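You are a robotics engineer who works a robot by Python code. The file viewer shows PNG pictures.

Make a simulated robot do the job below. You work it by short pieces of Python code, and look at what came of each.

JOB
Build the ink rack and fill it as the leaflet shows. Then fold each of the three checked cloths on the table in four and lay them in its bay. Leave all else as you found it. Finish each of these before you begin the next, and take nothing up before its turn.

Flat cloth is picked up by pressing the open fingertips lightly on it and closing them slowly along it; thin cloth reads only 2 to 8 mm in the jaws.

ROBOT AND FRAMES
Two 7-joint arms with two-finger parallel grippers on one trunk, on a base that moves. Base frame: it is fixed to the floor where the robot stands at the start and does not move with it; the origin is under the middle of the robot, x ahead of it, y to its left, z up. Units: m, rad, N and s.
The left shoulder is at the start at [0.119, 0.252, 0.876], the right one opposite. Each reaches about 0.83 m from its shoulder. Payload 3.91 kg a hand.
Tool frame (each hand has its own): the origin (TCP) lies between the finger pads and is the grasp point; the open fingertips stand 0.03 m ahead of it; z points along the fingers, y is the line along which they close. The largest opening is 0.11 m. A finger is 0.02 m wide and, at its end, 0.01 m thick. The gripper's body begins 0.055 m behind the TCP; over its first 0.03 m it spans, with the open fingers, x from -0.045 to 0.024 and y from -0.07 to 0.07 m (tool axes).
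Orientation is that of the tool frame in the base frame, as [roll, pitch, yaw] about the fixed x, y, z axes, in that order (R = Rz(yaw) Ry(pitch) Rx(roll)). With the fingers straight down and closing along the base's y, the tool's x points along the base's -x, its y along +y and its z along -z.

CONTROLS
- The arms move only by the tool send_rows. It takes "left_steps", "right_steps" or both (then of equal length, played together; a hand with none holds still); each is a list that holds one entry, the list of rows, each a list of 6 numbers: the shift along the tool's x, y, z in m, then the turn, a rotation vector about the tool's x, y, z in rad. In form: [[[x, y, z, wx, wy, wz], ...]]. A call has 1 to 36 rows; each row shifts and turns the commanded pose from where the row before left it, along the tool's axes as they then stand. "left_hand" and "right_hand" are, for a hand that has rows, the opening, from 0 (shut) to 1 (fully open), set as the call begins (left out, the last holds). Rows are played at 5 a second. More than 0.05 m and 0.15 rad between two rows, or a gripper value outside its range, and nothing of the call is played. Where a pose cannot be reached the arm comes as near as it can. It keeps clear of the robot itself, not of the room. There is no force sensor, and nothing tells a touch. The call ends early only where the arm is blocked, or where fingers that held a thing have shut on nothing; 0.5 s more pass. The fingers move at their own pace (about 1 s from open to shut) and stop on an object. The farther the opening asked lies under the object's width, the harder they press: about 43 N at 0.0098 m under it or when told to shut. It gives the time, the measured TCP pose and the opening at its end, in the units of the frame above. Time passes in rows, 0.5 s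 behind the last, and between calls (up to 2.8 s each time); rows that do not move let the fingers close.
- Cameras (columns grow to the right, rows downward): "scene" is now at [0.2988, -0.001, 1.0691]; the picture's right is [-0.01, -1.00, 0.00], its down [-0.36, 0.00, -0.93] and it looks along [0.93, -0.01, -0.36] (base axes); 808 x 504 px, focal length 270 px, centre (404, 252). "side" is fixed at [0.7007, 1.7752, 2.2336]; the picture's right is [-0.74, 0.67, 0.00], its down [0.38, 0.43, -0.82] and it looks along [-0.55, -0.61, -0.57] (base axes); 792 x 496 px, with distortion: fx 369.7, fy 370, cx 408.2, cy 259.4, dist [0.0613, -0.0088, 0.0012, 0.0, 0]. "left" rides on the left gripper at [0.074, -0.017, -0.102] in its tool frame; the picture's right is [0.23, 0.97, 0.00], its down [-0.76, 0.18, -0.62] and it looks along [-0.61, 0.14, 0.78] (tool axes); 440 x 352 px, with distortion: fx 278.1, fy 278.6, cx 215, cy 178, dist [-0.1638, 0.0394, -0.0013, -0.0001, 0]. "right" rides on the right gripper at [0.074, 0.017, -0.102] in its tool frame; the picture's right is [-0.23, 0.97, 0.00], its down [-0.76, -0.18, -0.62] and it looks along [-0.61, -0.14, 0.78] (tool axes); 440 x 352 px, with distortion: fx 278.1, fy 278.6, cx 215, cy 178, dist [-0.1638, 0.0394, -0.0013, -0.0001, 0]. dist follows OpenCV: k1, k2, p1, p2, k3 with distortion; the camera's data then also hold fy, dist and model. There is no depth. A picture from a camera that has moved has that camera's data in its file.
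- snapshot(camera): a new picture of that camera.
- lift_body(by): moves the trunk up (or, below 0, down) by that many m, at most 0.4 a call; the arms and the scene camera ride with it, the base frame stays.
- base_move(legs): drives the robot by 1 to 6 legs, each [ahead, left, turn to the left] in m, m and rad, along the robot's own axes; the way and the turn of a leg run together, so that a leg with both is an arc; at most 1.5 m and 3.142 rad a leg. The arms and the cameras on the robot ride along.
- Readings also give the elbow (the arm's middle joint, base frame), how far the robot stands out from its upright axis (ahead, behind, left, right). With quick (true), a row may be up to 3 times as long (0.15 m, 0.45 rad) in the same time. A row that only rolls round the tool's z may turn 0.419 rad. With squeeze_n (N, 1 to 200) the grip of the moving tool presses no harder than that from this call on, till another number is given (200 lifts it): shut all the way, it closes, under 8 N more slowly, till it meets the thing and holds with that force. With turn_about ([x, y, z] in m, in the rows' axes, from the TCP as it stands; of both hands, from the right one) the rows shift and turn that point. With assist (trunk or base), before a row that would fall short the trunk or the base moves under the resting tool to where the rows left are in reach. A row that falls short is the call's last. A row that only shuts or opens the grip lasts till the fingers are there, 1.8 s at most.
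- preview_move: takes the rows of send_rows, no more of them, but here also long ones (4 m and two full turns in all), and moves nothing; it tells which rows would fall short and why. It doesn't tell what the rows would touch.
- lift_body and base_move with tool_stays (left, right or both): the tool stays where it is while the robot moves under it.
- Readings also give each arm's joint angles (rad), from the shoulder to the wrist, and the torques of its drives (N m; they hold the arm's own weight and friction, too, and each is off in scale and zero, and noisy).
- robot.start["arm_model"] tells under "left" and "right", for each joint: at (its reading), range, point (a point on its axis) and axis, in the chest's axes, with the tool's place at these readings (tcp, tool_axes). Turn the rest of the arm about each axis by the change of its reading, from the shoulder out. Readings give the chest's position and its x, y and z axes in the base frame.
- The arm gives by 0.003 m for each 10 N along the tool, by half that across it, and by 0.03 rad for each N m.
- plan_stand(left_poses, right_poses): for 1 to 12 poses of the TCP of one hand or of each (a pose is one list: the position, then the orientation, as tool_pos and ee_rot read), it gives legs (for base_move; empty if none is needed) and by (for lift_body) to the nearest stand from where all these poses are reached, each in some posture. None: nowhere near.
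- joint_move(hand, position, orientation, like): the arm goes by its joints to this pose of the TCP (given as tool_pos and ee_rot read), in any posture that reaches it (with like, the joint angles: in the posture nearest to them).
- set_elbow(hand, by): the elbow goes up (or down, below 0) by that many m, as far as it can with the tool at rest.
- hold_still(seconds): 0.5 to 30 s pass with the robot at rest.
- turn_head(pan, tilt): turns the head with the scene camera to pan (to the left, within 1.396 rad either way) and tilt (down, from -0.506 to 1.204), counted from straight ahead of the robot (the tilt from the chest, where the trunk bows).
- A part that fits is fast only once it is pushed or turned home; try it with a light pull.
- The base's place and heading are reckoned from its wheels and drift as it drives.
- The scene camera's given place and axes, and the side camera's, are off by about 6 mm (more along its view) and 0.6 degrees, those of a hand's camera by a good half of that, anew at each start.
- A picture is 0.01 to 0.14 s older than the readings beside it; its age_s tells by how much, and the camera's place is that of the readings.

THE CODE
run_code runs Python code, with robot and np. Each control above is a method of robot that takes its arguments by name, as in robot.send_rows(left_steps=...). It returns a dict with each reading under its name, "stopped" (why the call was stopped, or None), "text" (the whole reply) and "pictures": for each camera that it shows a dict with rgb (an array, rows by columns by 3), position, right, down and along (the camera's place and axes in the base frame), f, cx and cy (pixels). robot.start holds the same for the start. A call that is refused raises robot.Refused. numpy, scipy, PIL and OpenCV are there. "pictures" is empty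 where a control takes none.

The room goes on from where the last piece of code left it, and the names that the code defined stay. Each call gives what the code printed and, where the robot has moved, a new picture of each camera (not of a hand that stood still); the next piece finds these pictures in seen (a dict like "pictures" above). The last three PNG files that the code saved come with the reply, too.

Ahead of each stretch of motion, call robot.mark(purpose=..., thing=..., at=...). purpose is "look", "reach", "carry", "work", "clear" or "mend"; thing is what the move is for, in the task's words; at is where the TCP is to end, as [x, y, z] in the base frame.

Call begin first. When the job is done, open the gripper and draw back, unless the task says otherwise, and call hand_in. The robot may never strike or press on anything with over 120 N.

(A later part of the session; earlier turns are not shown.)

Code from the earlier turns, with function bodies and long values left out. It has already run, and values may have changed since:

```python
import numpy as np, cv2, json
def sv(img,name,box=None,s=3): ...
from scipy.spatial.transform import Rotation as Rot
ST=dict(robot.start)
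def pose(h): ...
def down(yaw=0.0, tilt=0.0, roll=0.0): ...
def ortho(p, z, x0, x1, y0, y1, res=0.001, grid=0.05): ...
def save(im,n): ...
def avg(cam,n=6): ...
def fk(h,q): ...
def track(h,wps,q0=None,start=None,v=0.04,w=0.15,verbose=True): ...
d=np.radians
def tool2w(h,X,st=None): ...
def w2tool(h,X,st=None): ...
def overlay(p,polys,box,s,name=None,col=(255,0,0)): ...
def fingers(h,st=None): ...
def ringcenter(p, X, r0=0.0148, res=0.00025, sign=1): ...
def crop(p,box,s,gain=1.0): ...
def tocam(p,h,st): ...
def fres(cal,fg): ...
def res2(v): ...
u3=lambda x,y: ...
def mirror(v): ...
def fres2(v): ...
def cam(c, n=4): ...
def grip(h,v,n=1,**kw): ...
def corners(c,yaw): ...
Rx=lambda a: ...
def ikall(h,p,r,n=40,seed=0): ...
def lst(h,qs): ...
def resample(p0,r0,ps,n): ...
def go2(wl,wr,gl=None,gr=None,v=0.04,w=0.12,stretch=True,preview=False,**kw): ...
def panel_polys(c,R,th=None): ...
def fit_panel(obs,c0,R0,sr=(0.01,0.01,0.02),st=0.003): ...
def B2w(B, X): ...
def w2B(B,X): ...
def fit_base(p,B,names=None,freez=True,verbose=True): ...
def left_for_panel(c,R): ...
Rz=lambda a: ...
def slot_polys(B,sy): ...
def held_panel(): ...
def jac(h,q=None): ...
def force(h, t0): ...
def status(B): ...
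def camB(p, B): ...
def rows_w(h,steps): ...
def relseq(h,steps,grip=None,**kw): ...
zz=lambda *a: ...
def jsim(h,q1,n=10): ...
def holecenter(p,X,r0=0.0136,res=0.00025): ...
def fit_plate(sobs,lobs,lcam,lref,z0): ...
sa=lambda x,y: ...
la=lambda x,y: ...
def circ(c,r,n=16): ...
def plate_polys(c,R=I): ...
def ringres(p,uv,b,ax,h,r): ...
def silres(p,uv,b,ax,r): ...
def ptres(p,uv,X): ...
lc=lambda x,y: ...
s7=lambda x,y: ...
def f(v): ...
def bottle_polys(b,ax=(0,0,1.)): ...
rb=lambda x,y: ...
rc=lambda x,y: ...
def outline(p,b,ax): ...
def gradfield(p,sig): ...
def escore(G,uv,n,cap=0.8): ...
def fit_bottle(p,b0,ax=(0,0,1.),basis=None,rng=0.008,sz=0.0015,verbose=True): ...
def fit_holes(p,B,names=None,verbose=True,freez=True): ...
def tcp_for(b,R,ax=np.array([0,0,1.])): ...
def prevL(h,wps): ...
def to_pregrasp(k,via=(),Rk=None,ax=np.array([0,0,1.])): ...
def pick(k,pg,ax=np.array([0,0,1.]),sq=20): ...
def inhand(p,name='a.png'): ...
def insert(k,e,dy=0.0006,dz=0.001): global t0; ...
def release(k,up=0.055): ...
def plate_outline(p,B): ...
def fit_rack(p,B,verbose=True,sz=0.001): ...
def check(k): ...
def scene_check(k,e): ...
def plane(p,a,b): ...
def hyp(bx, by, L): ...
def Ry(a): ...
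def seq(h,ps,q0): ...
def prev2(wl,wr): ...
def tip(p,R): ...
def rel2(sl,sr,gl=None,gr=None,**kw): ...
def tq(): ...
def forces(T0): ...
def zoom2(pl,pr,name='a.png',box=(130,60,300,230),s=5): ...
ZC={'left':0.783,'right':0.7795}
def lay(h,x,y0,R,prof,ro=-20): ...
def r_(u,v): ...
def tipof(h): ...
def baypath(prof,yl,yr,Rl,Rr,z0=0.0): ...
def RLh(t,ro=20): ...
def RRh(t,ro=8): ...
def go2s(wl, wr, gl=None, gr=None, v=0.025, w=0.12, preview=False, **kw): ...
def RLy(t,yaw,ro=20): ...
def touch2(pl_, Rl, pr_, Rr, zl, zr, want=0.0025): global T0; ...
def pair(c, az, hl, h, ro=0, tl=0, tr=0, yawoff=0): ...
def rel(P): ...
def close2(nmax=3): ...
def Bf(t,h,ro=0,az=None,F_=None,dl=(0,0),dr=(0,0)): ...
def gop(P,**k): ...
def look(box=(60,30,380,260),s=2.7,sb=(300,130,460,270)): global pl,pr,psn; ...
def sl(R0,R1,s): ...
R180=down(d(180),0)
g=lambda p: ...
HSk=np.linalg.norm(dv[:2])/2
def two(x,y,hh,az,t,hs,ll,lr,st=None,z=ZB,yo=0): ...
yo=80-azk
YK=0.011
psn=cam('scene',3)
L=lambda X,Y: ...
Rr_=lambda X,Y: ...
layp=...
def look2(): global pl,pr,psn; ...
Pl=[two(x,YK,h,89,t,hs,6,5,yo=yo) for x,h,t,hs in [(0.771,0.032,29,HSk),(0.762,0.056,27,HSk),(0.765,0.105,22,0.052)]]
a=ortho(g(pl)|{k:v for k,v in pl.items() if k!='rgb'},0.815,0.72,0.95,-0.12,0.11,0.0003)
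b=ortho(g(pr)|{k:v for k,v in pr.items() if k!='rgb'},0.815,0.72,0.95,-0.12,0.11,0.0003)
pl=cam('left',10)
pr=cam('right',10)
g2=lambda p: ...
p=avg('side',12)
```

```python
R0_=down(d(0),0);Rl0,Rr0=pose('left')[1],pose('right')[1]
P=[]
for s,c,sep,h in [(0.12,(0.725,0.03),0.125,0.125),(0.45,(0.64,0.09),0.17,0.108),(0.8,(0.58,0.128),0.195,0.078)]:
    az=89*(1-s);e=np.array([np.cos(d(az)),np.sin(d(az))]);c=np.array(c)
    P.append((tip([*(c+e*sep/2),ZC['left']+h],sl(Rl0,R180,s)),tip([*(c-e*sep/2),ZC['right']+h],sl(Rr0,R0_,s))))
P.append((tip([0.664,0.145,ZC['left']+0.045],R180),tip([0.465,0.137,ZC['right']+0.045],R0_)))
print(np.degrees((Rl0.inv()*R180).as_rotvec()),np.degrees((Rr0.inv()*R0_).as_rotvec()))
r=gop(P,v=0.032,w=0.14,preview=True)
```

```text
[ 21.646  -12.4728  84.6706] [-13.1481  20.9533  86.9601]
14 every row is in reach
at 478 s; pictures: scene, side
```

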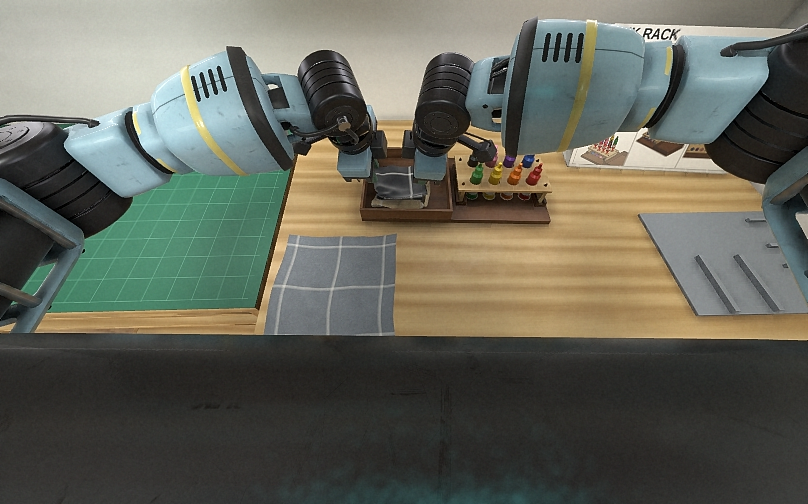

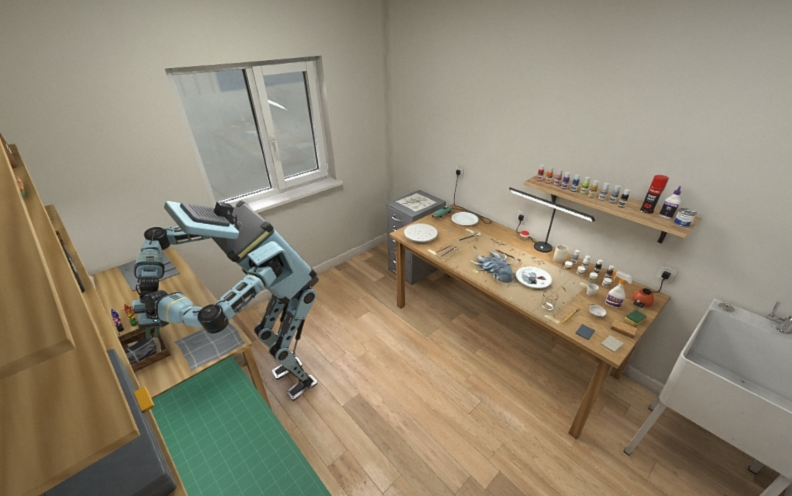

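```python
robot.mark(purpose='reach',thing='grey checked cloth',at=[0.565,0.141,0.856])
r=gop(P,gl=0.046/0.11,gr=0.046/0.11,v=0.032,w=0.14)
pl=cam('left',3);pr=cam('right',3);psn=cam('scene',4)
a=ortho(pl,0.782,0.42,0.74,-0.01,0.29,0.0004);b=ortho(pr,0.78,0.42,0.74,-0.01,0.29,0.0004)
save(np.hstack([a,b]),'a.png')
sv(g2(psn),'b.png',box=(350,130,480,235),s=9)
```

```text
stopped: None t 481.4
left [0.6635, 0.1455, 0.8581] [-3.138, -0.002, 0.003] w 0.0465 q [1.81, 0.611, -1.606, 1.765, -1.77, 1.457, 1.171] el [0.5169, 0.4128, 1.0899]
right [0.4651, 0.137, 0.8538] [-3.14, 0.0, 3.14] w 0.0465 q [1.831, -0.215, -1.754, 1.691, 1.374, -1.454, 1.936] el [0.546, -0.158, 1.0862]
at 481 s; pictures: scene, right, left, side, a.png, b.png
```

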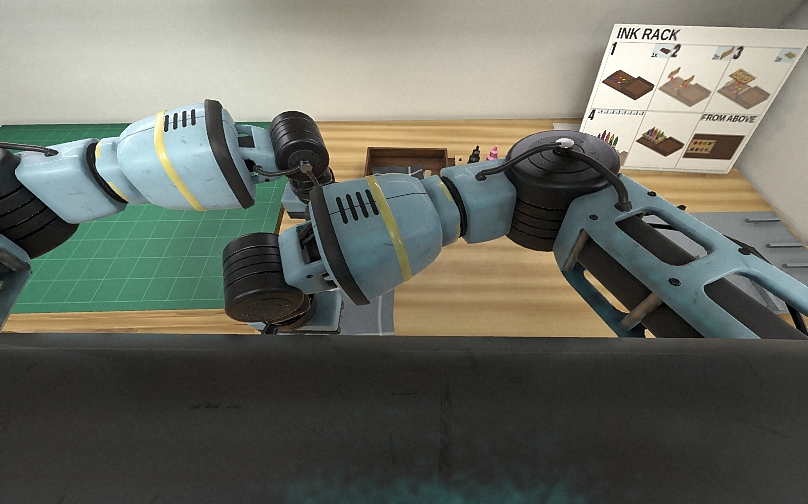

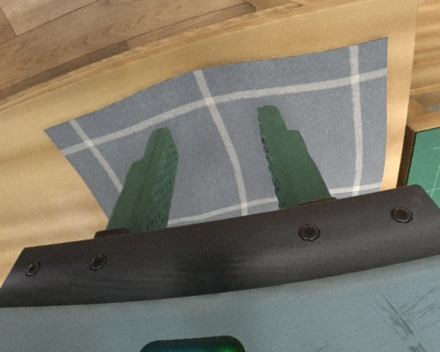

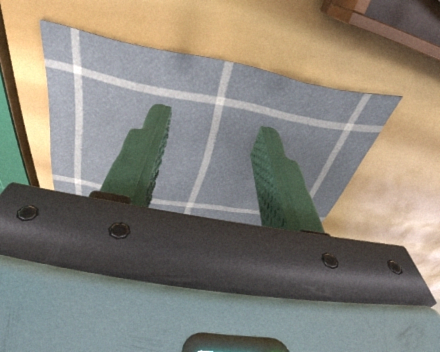

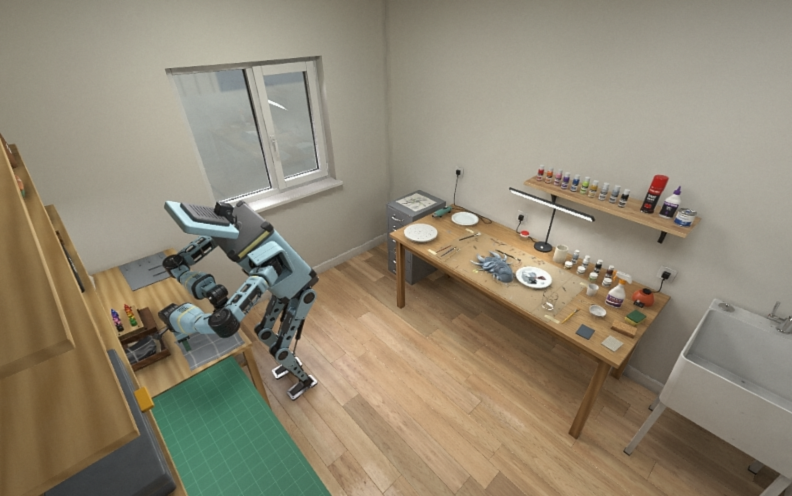

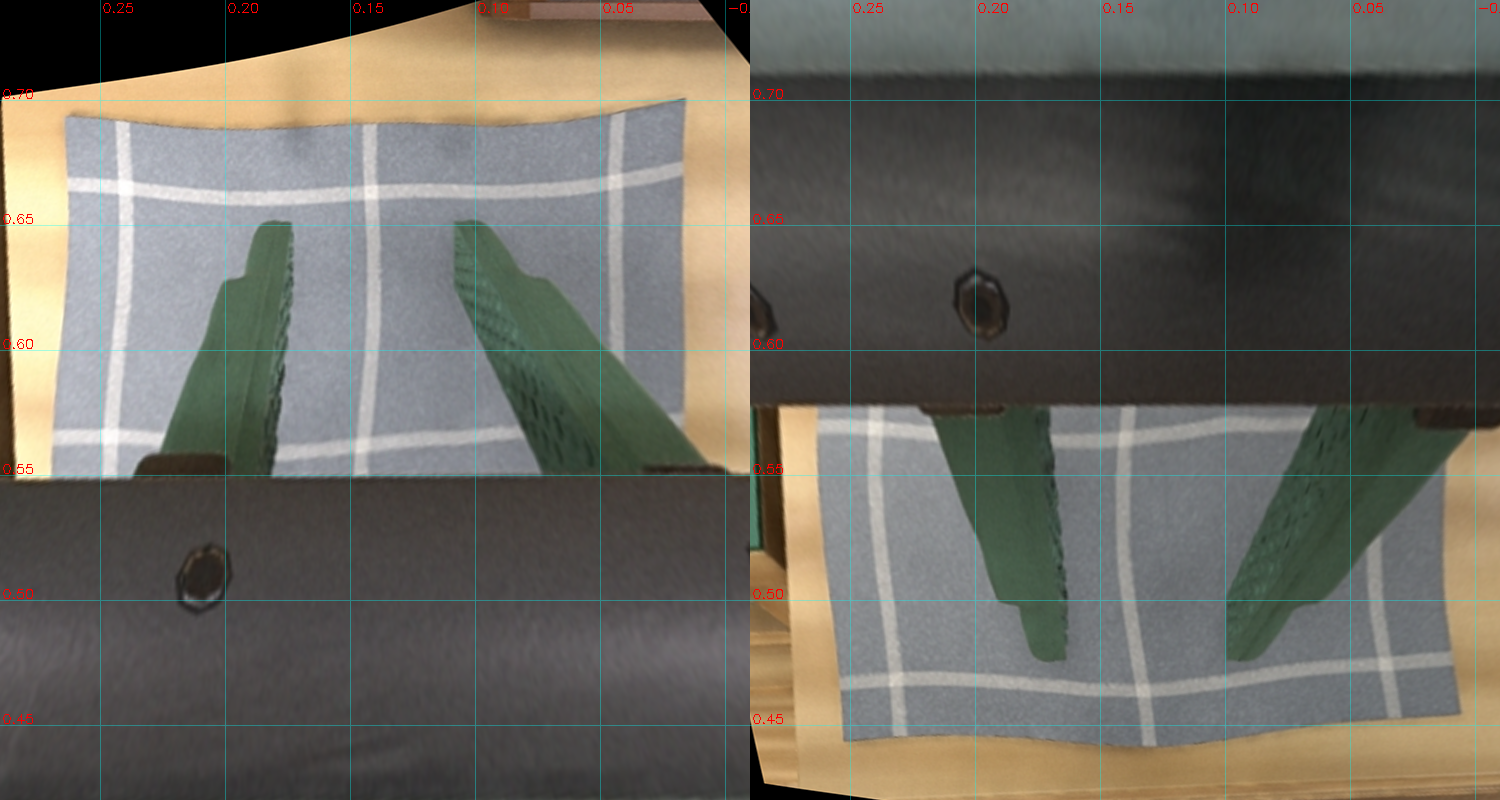

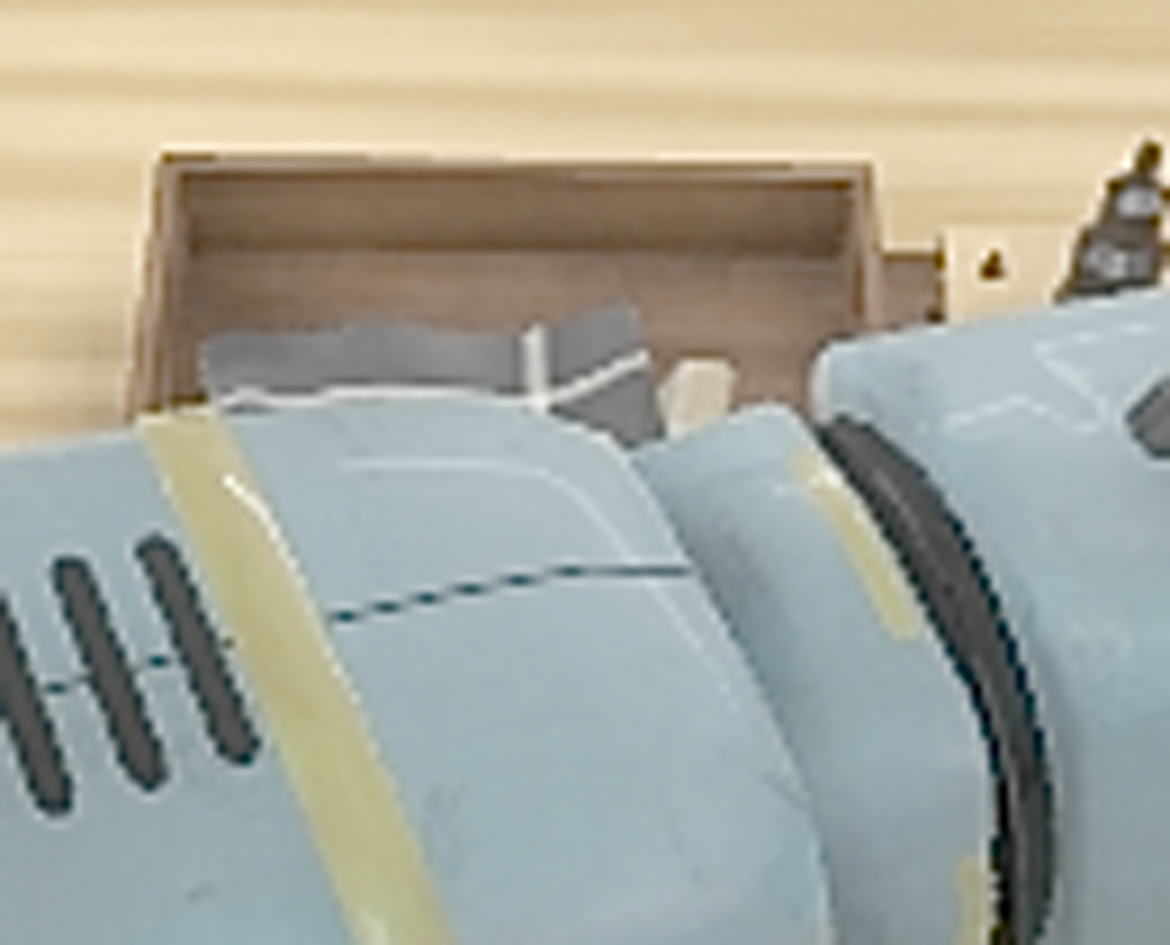

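```python
robot.mark(purpose='reach',thing='grey checked cloth',at=[0.564,0.139,0.811])
pL=np.array([0.663,0.1435]);pR=np.array([0.465,0.135])
lag=touch2(pL,R180,pR,R0_,ZC['left'],ZC['right'])
pl=cam('left',2);pr=cam('right',2)
zoom2(pl,pr,'a.png',box=(60,20,380,230),s=2.7)
```

```text
stopped: None t 482.4
left [0.6629, 0.1431, 0.8175] [3.14, 0.0, -0.005] w 0.0465 q [1.745, 0.592, -1.634, 1.717, -1.827, 1.395, 1.152] el [0.5161, 0.4071, 1.0688]
right [0.4645, 0.1351, 0.8129] [-3.14, 0.0, -3.14] w 0.0465 q [1.778, -0.22, -1.834, 1.651, 1.319, -1.388, 1.923] el [0.541, -0.1559, 1.0671]
stopped: None t 483.8
left [0.6636, 0.143, 0.8136] [-3.138, 0.003, -0.002] w 0.0459 q [1.737, 0.585, -1.635, 1.703, -1.833, 1.393, 1.15] el [0.5159, 0.4049, 1.0671]
right [0.4656, 0.135, 0.8094] [3.14, 0.002, -3.14] w 0.0465 q [1.772, -0.218, -1.84, 1.644, 1.311, -1.381, 1.916] el [0.541, -0.157, 1.065]
left F [-2.3 -0.6 -5.8  0.  -0.6  0. ]
right F [ 0.1  3.1 -7.4 -0.4  0.2 -0. ]
{'left': 0.0026, 'right': 0.003} [0.6635 0.1431 0.7836] [0.4657 0.135  0.7794]
at 484 s; pictures: scene, right, left, side, a.png
```

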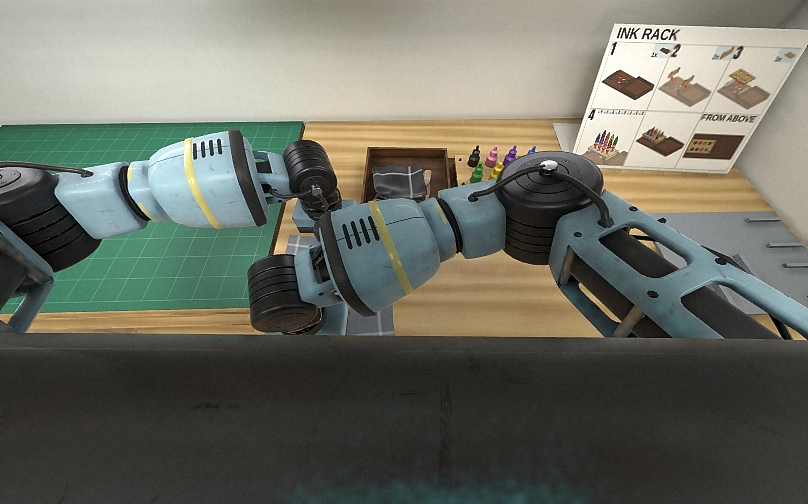

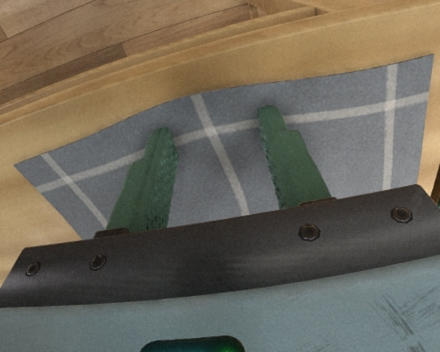

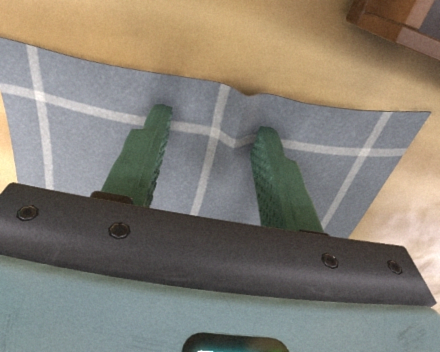

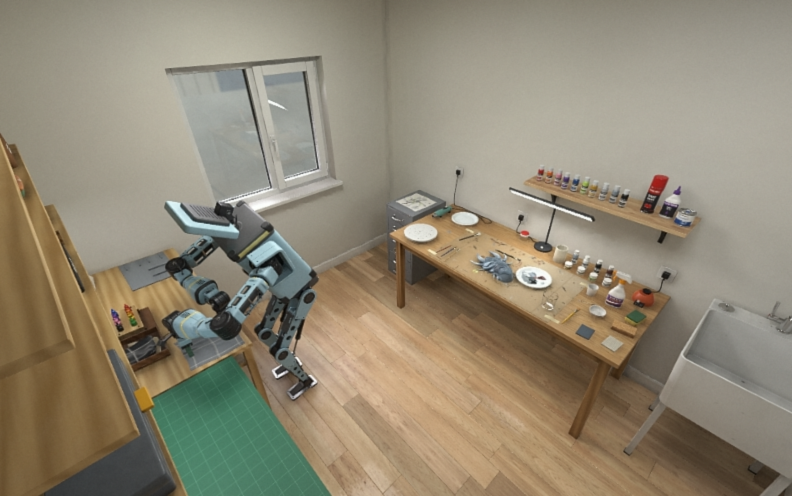

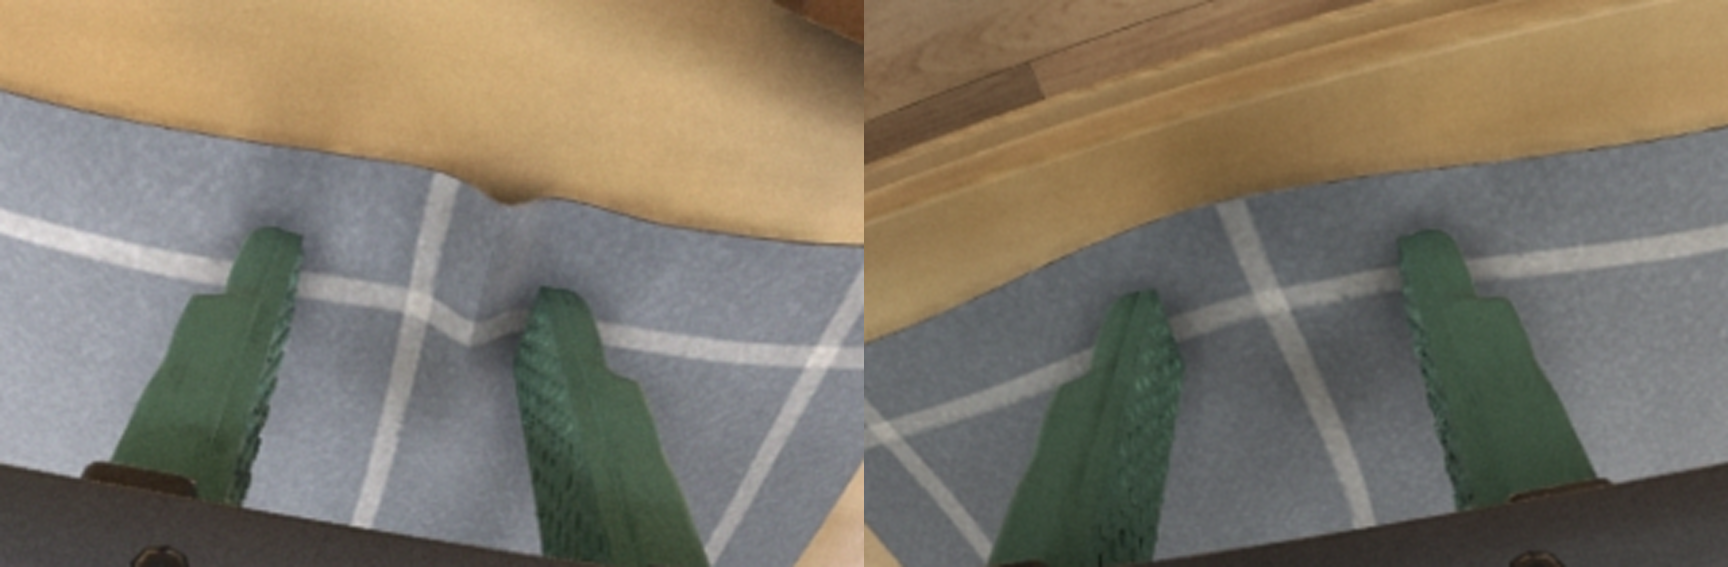

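```python
robot.mark(purpose='work',thing='grey checked cloth',at=[0.564,0.139,0.811])
r=rel2([[0,0,0]]*8,[[0,0,0]]*8,0,0,squeeze_n=7)
if max(ST['left_grip_width'],ST['right_grip_width'])<0.014: r=rel2([[0,0,0]],[[0,0,0]],0,0,squeeze_n=22)
pl=cam('left',2);pr=cam('right',2)
zoom2(pl,pr,'a.png',box=(0,0,440,230),s=2)
def pairg(c,az,hl,h,ro,yo):
    # left hand far, right hand near, cameras outwards; ro leans towards az-90
    e=np.array([np.cos(d(az)),np.sin(d(az)),0]);c=np.array([c[0],c[1],0.]);Rr=Rot.from_rotvec(e*d(ro))
    return tip(c+e*hl+[0,0,ZC['left']+h],Rr*down(d(az+180+yo),0)),tip(c-e*hl+[0,0,ZC['right']+h],Rr*down(d(az+yo),0))
dv=tipof('left')-tipof('right');hlg=np.linalg.norm(dv[:2])/2;azg=np.degrees(np.arctan2(dv[1],dv[0]));print(hlg,azg)
AZG=-9.7;ug=np.array([np.cos(d(-102)),np.sin(d(-102))]);cg=np.array([0.600,0.175])
P1=[tuple(w+(0.012,) for w in pairg((0.5645,0.139),azg,hlg,0.028,0,-azg)),pairg((0.58,0.155),-3,hlg-0.0005,0.092,2,-azg),pairg(cg-0.005*ug,AZG,hlg-0.0005,0.126,8,-azg)]
P2=[pairg(cg+s*ug,AZG,hlg-0.0005,h,ro,-azg) for s,h,ro in [(0.022,0.098,13),(0.057,0.074,18),(0.095,0.04,23),(0.125,0.013,26)]]
print(P2[-1][0][1].apply([0,0,1]),P2[-1][0][0],P2[-1][1][0])
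r=gop(P1+P2,v=0.018,preview=True)
```

```text
stopped: None t 488.3
left [0.6634, 0.1429, 0.8135] [3.138, -0.002, -0.002] w 0.0034 q [1.747, 0.588, -1.653, 1.709, -1.827, 1.372, 1.154] el [0.516, 0.4073, 1.07]
right [0.465, 0.1356, 0.8093] [-3.14, 0.005, -3.138] w 0.0112 q [1.77, -0.222, -1.841, 1.642, 1.307, -1.382, 1.918] el [0.5399, -0.1561, 1.065]
stopped: None t 489.1
left [0.6634, 0.1429, 0.8135] [-3.142, 0.0, -0.002] w 0.0031 q [1.749, 0.585, -1.655, 1.707, -1.826, 1.375, 1.154] el [0.517, 0.406, 1.0701]
right [0.4649, 0.1354, 0.8094] [3.142, 0.007, -3.138] w 0.0092 q [1.77, -0.22, -1.841, 1.646, 1.306, -1.382, 1.92] el [0.5399, -0.1561, 1.065]
0.09921584664701191 2.1658710752558092
[ 0.0739  0.4321 -0.8988] [0.6691 0.0231 0.823 ] [0.4745 0.0564 0.8195]
22 every row is in reach
at 489 s; pictures: scene, right, left, side, a.png
```

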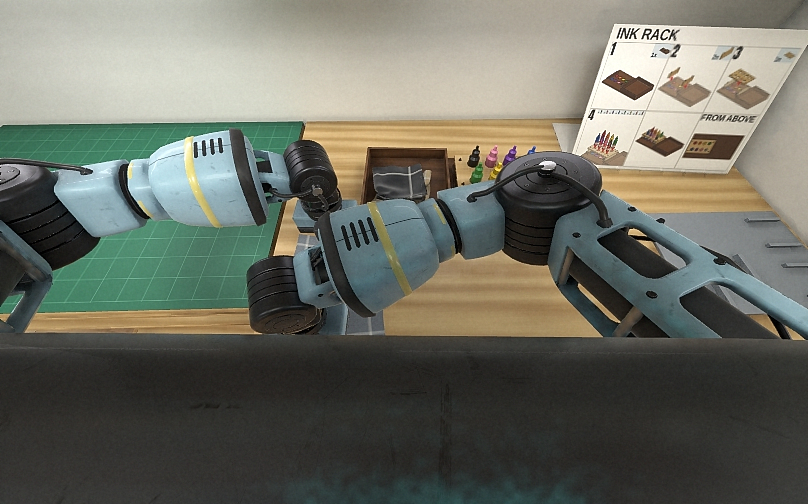

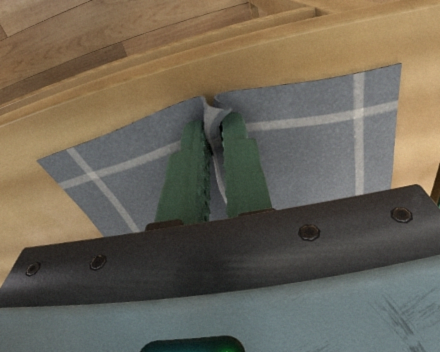

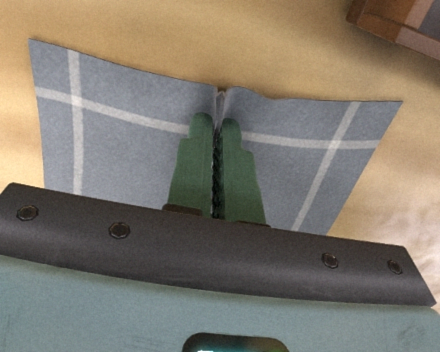

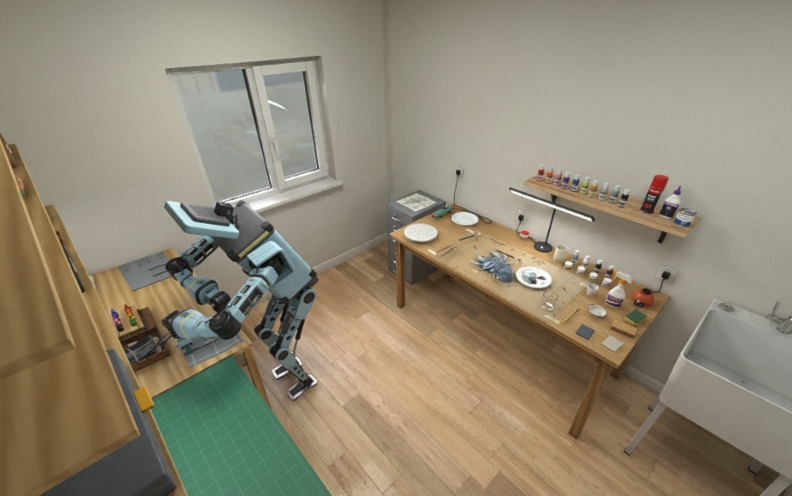

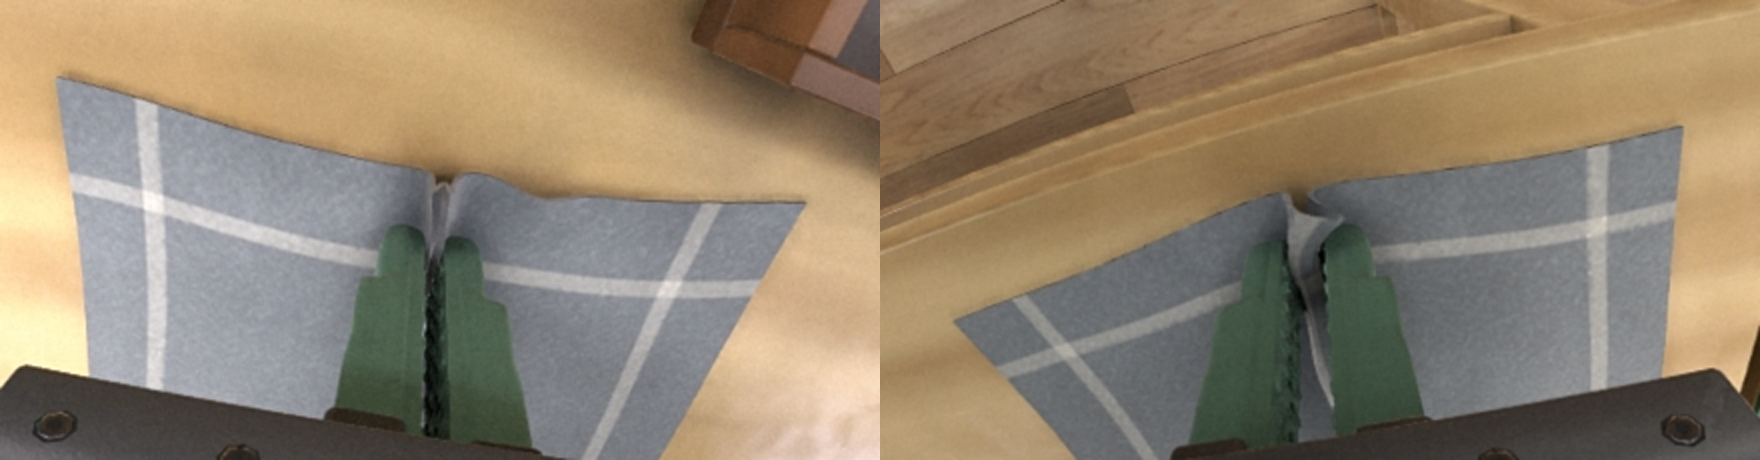

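```python
robot.mark(purpose='work',thing='grey checked cloth',at=[0.60,0.176,0.937])
r=gop(P1,v=0.018,gl=0,gr=0,squeeze_n=28)
pl=cam('left',2);pr=cam('right',2)
zoom2(pl,pr,'a.png',box=(100,0,340,230),s=3.5)
p=avg('side',4);sv(p['rgb'],'c.png',box=(140,280,260,390),s=9)
```

```text
stopped: None t 491.6
left [0.6976, 0.1597, 0.936] [-2.999, 0.01, -0.204] w 0.0031 q [1.974, 0.552, -1.587, 1.669, -1.689, 1.655, 0.911] el [0.5332, 0.3958, 1.1361]
right [0.5036, 0.1919, 0.9327] [3.0, -0.011, 2.932] w 0.009 q [1.916, -0.269, -1.576, 1.548, 1.419, -1.459, 2.028] el [0.5451, -0.1401, 1.1179]
at 492 s; pictures: scene, right, left, side, a.png, c.png
```

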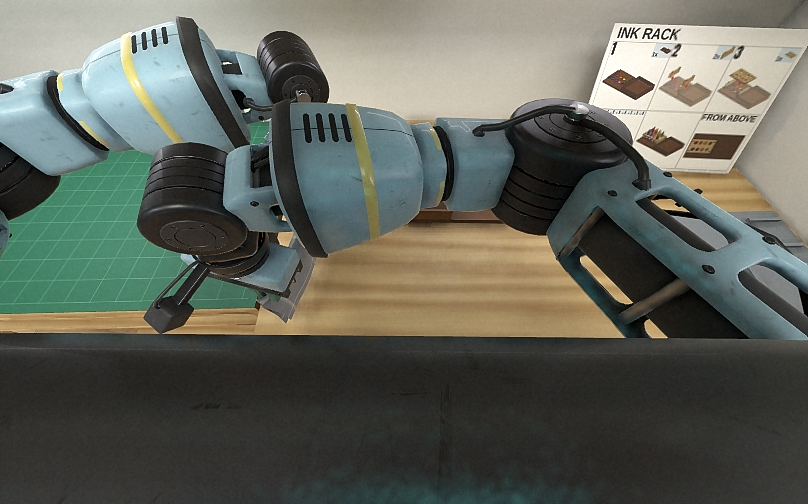

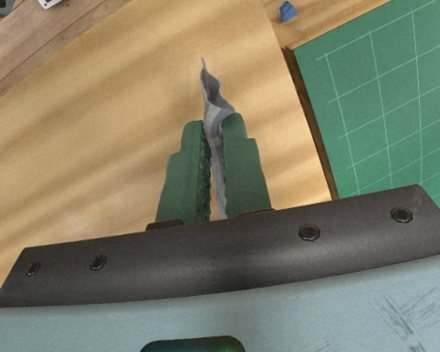

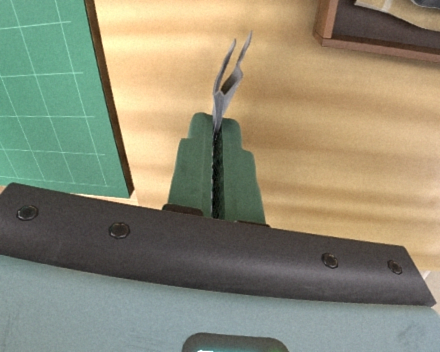

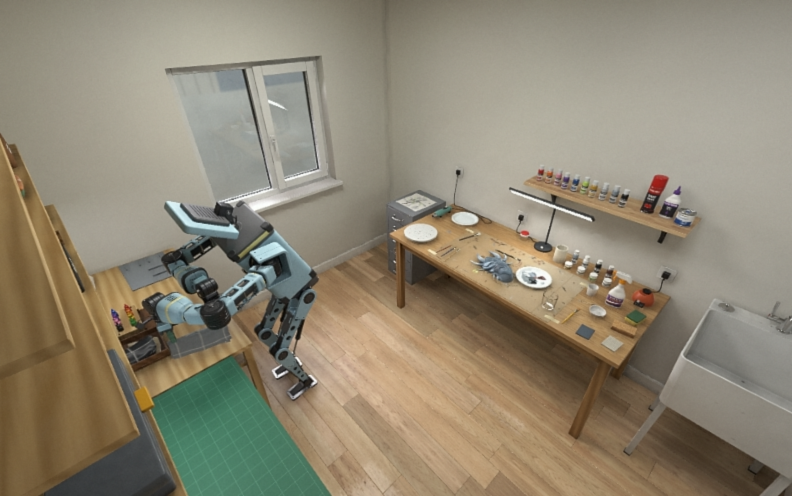

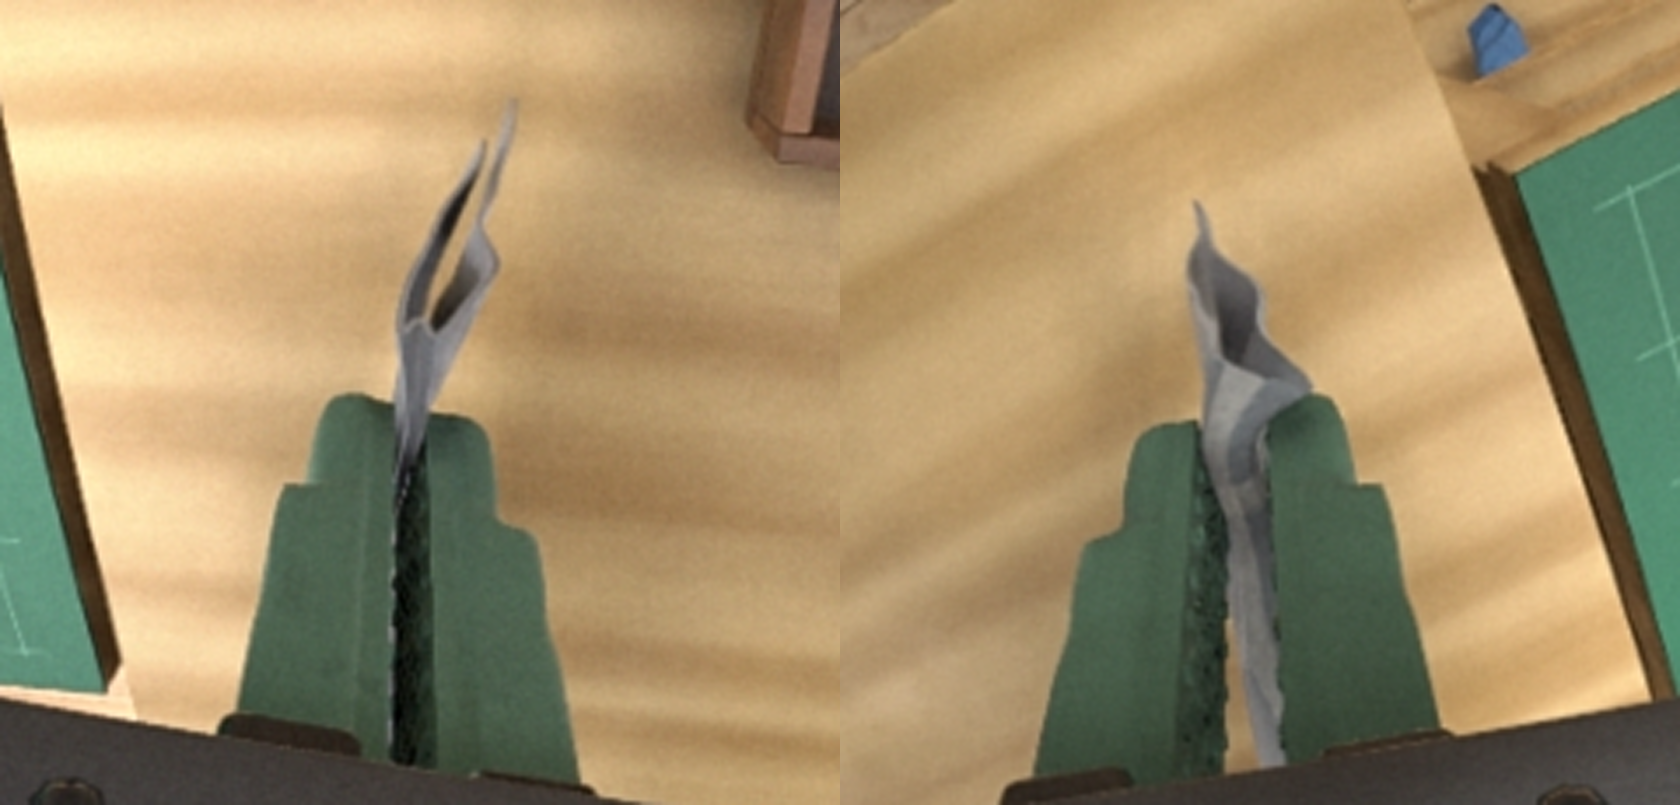

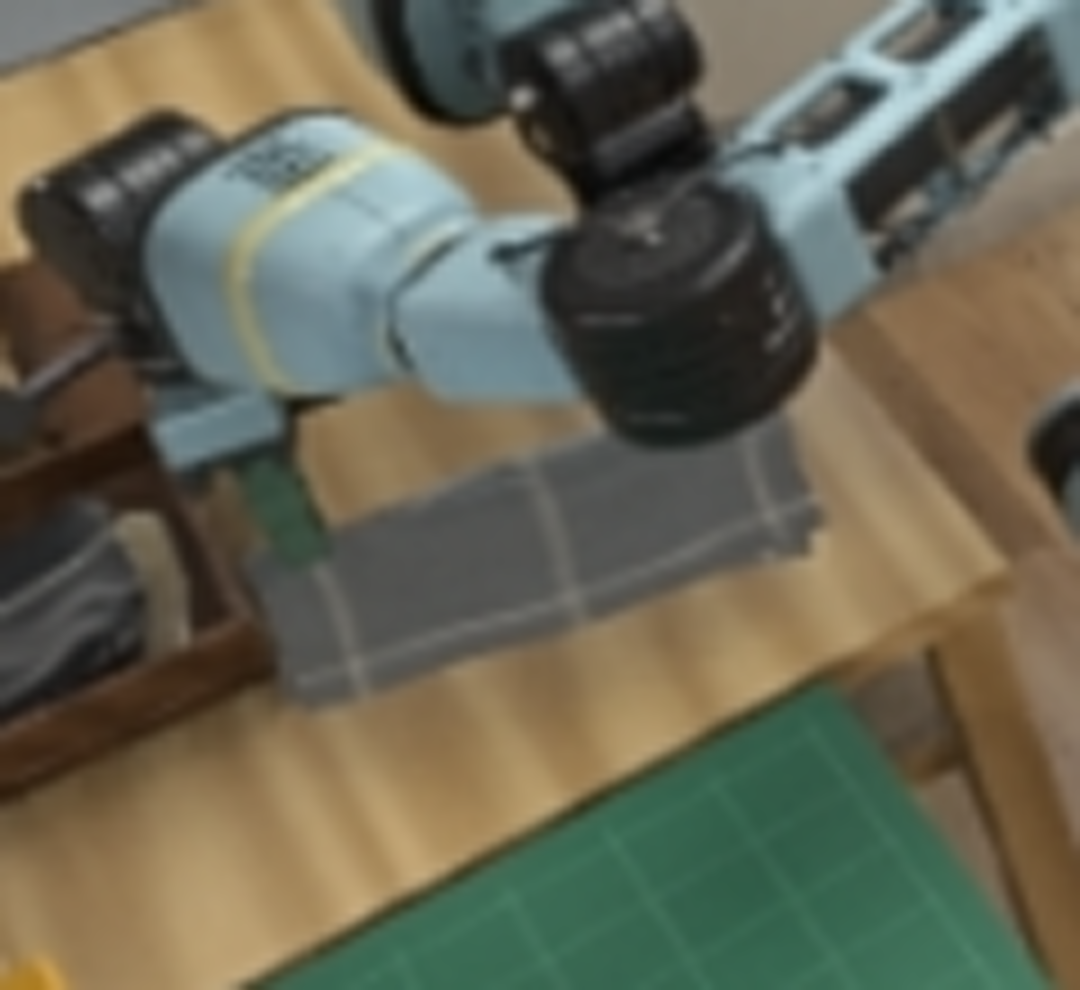

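```python
robot.mark(purpose='work',thing='grey checked cloth',at=[0.572,0.04,0.821])
r=gop(P2,v=0.017)
pl=cam('left',3);pr=cam('right',3)
zoom2(pl,dict(rgb=np.roll(pr['rgb'],-120,1)),'a.png',box=(0,0,320,230),s=2.7)
a=ortho(pl,0.783,0.42,0.74,-0.03,0.25,0.0004);b=ortho(pr,0.781,0.42,0.74,-0.03,0.25,0.0004)
save(np.hstack([a,b]),'b.png')
psn=cam('scene',3);sv(psn['rgb'],'c.png',box=(270,200,430,340),s=7)
```

```text
stopped: None t 495.6
left [0.6693, 0.0226, 0.824] [-2.693, 0.016, -0.208] w 0.0031 q [1.833, 0.014, -1.806, 1.319, -1.866, 1.712, 1.147] el [0.56, 0.222, 1.082]
right [0.4758, 0.0559, 0.8193] [2.69, -0.019, 2.944] w 0.009 q [1.674, 0.283, -1.812, 2.133, 0.871, -1.084, 2.185] el [0.5391, -0.3219, 1.0331]
at 496 s; pictures: scene, right, left, side, a.png, b.png, c.png
```

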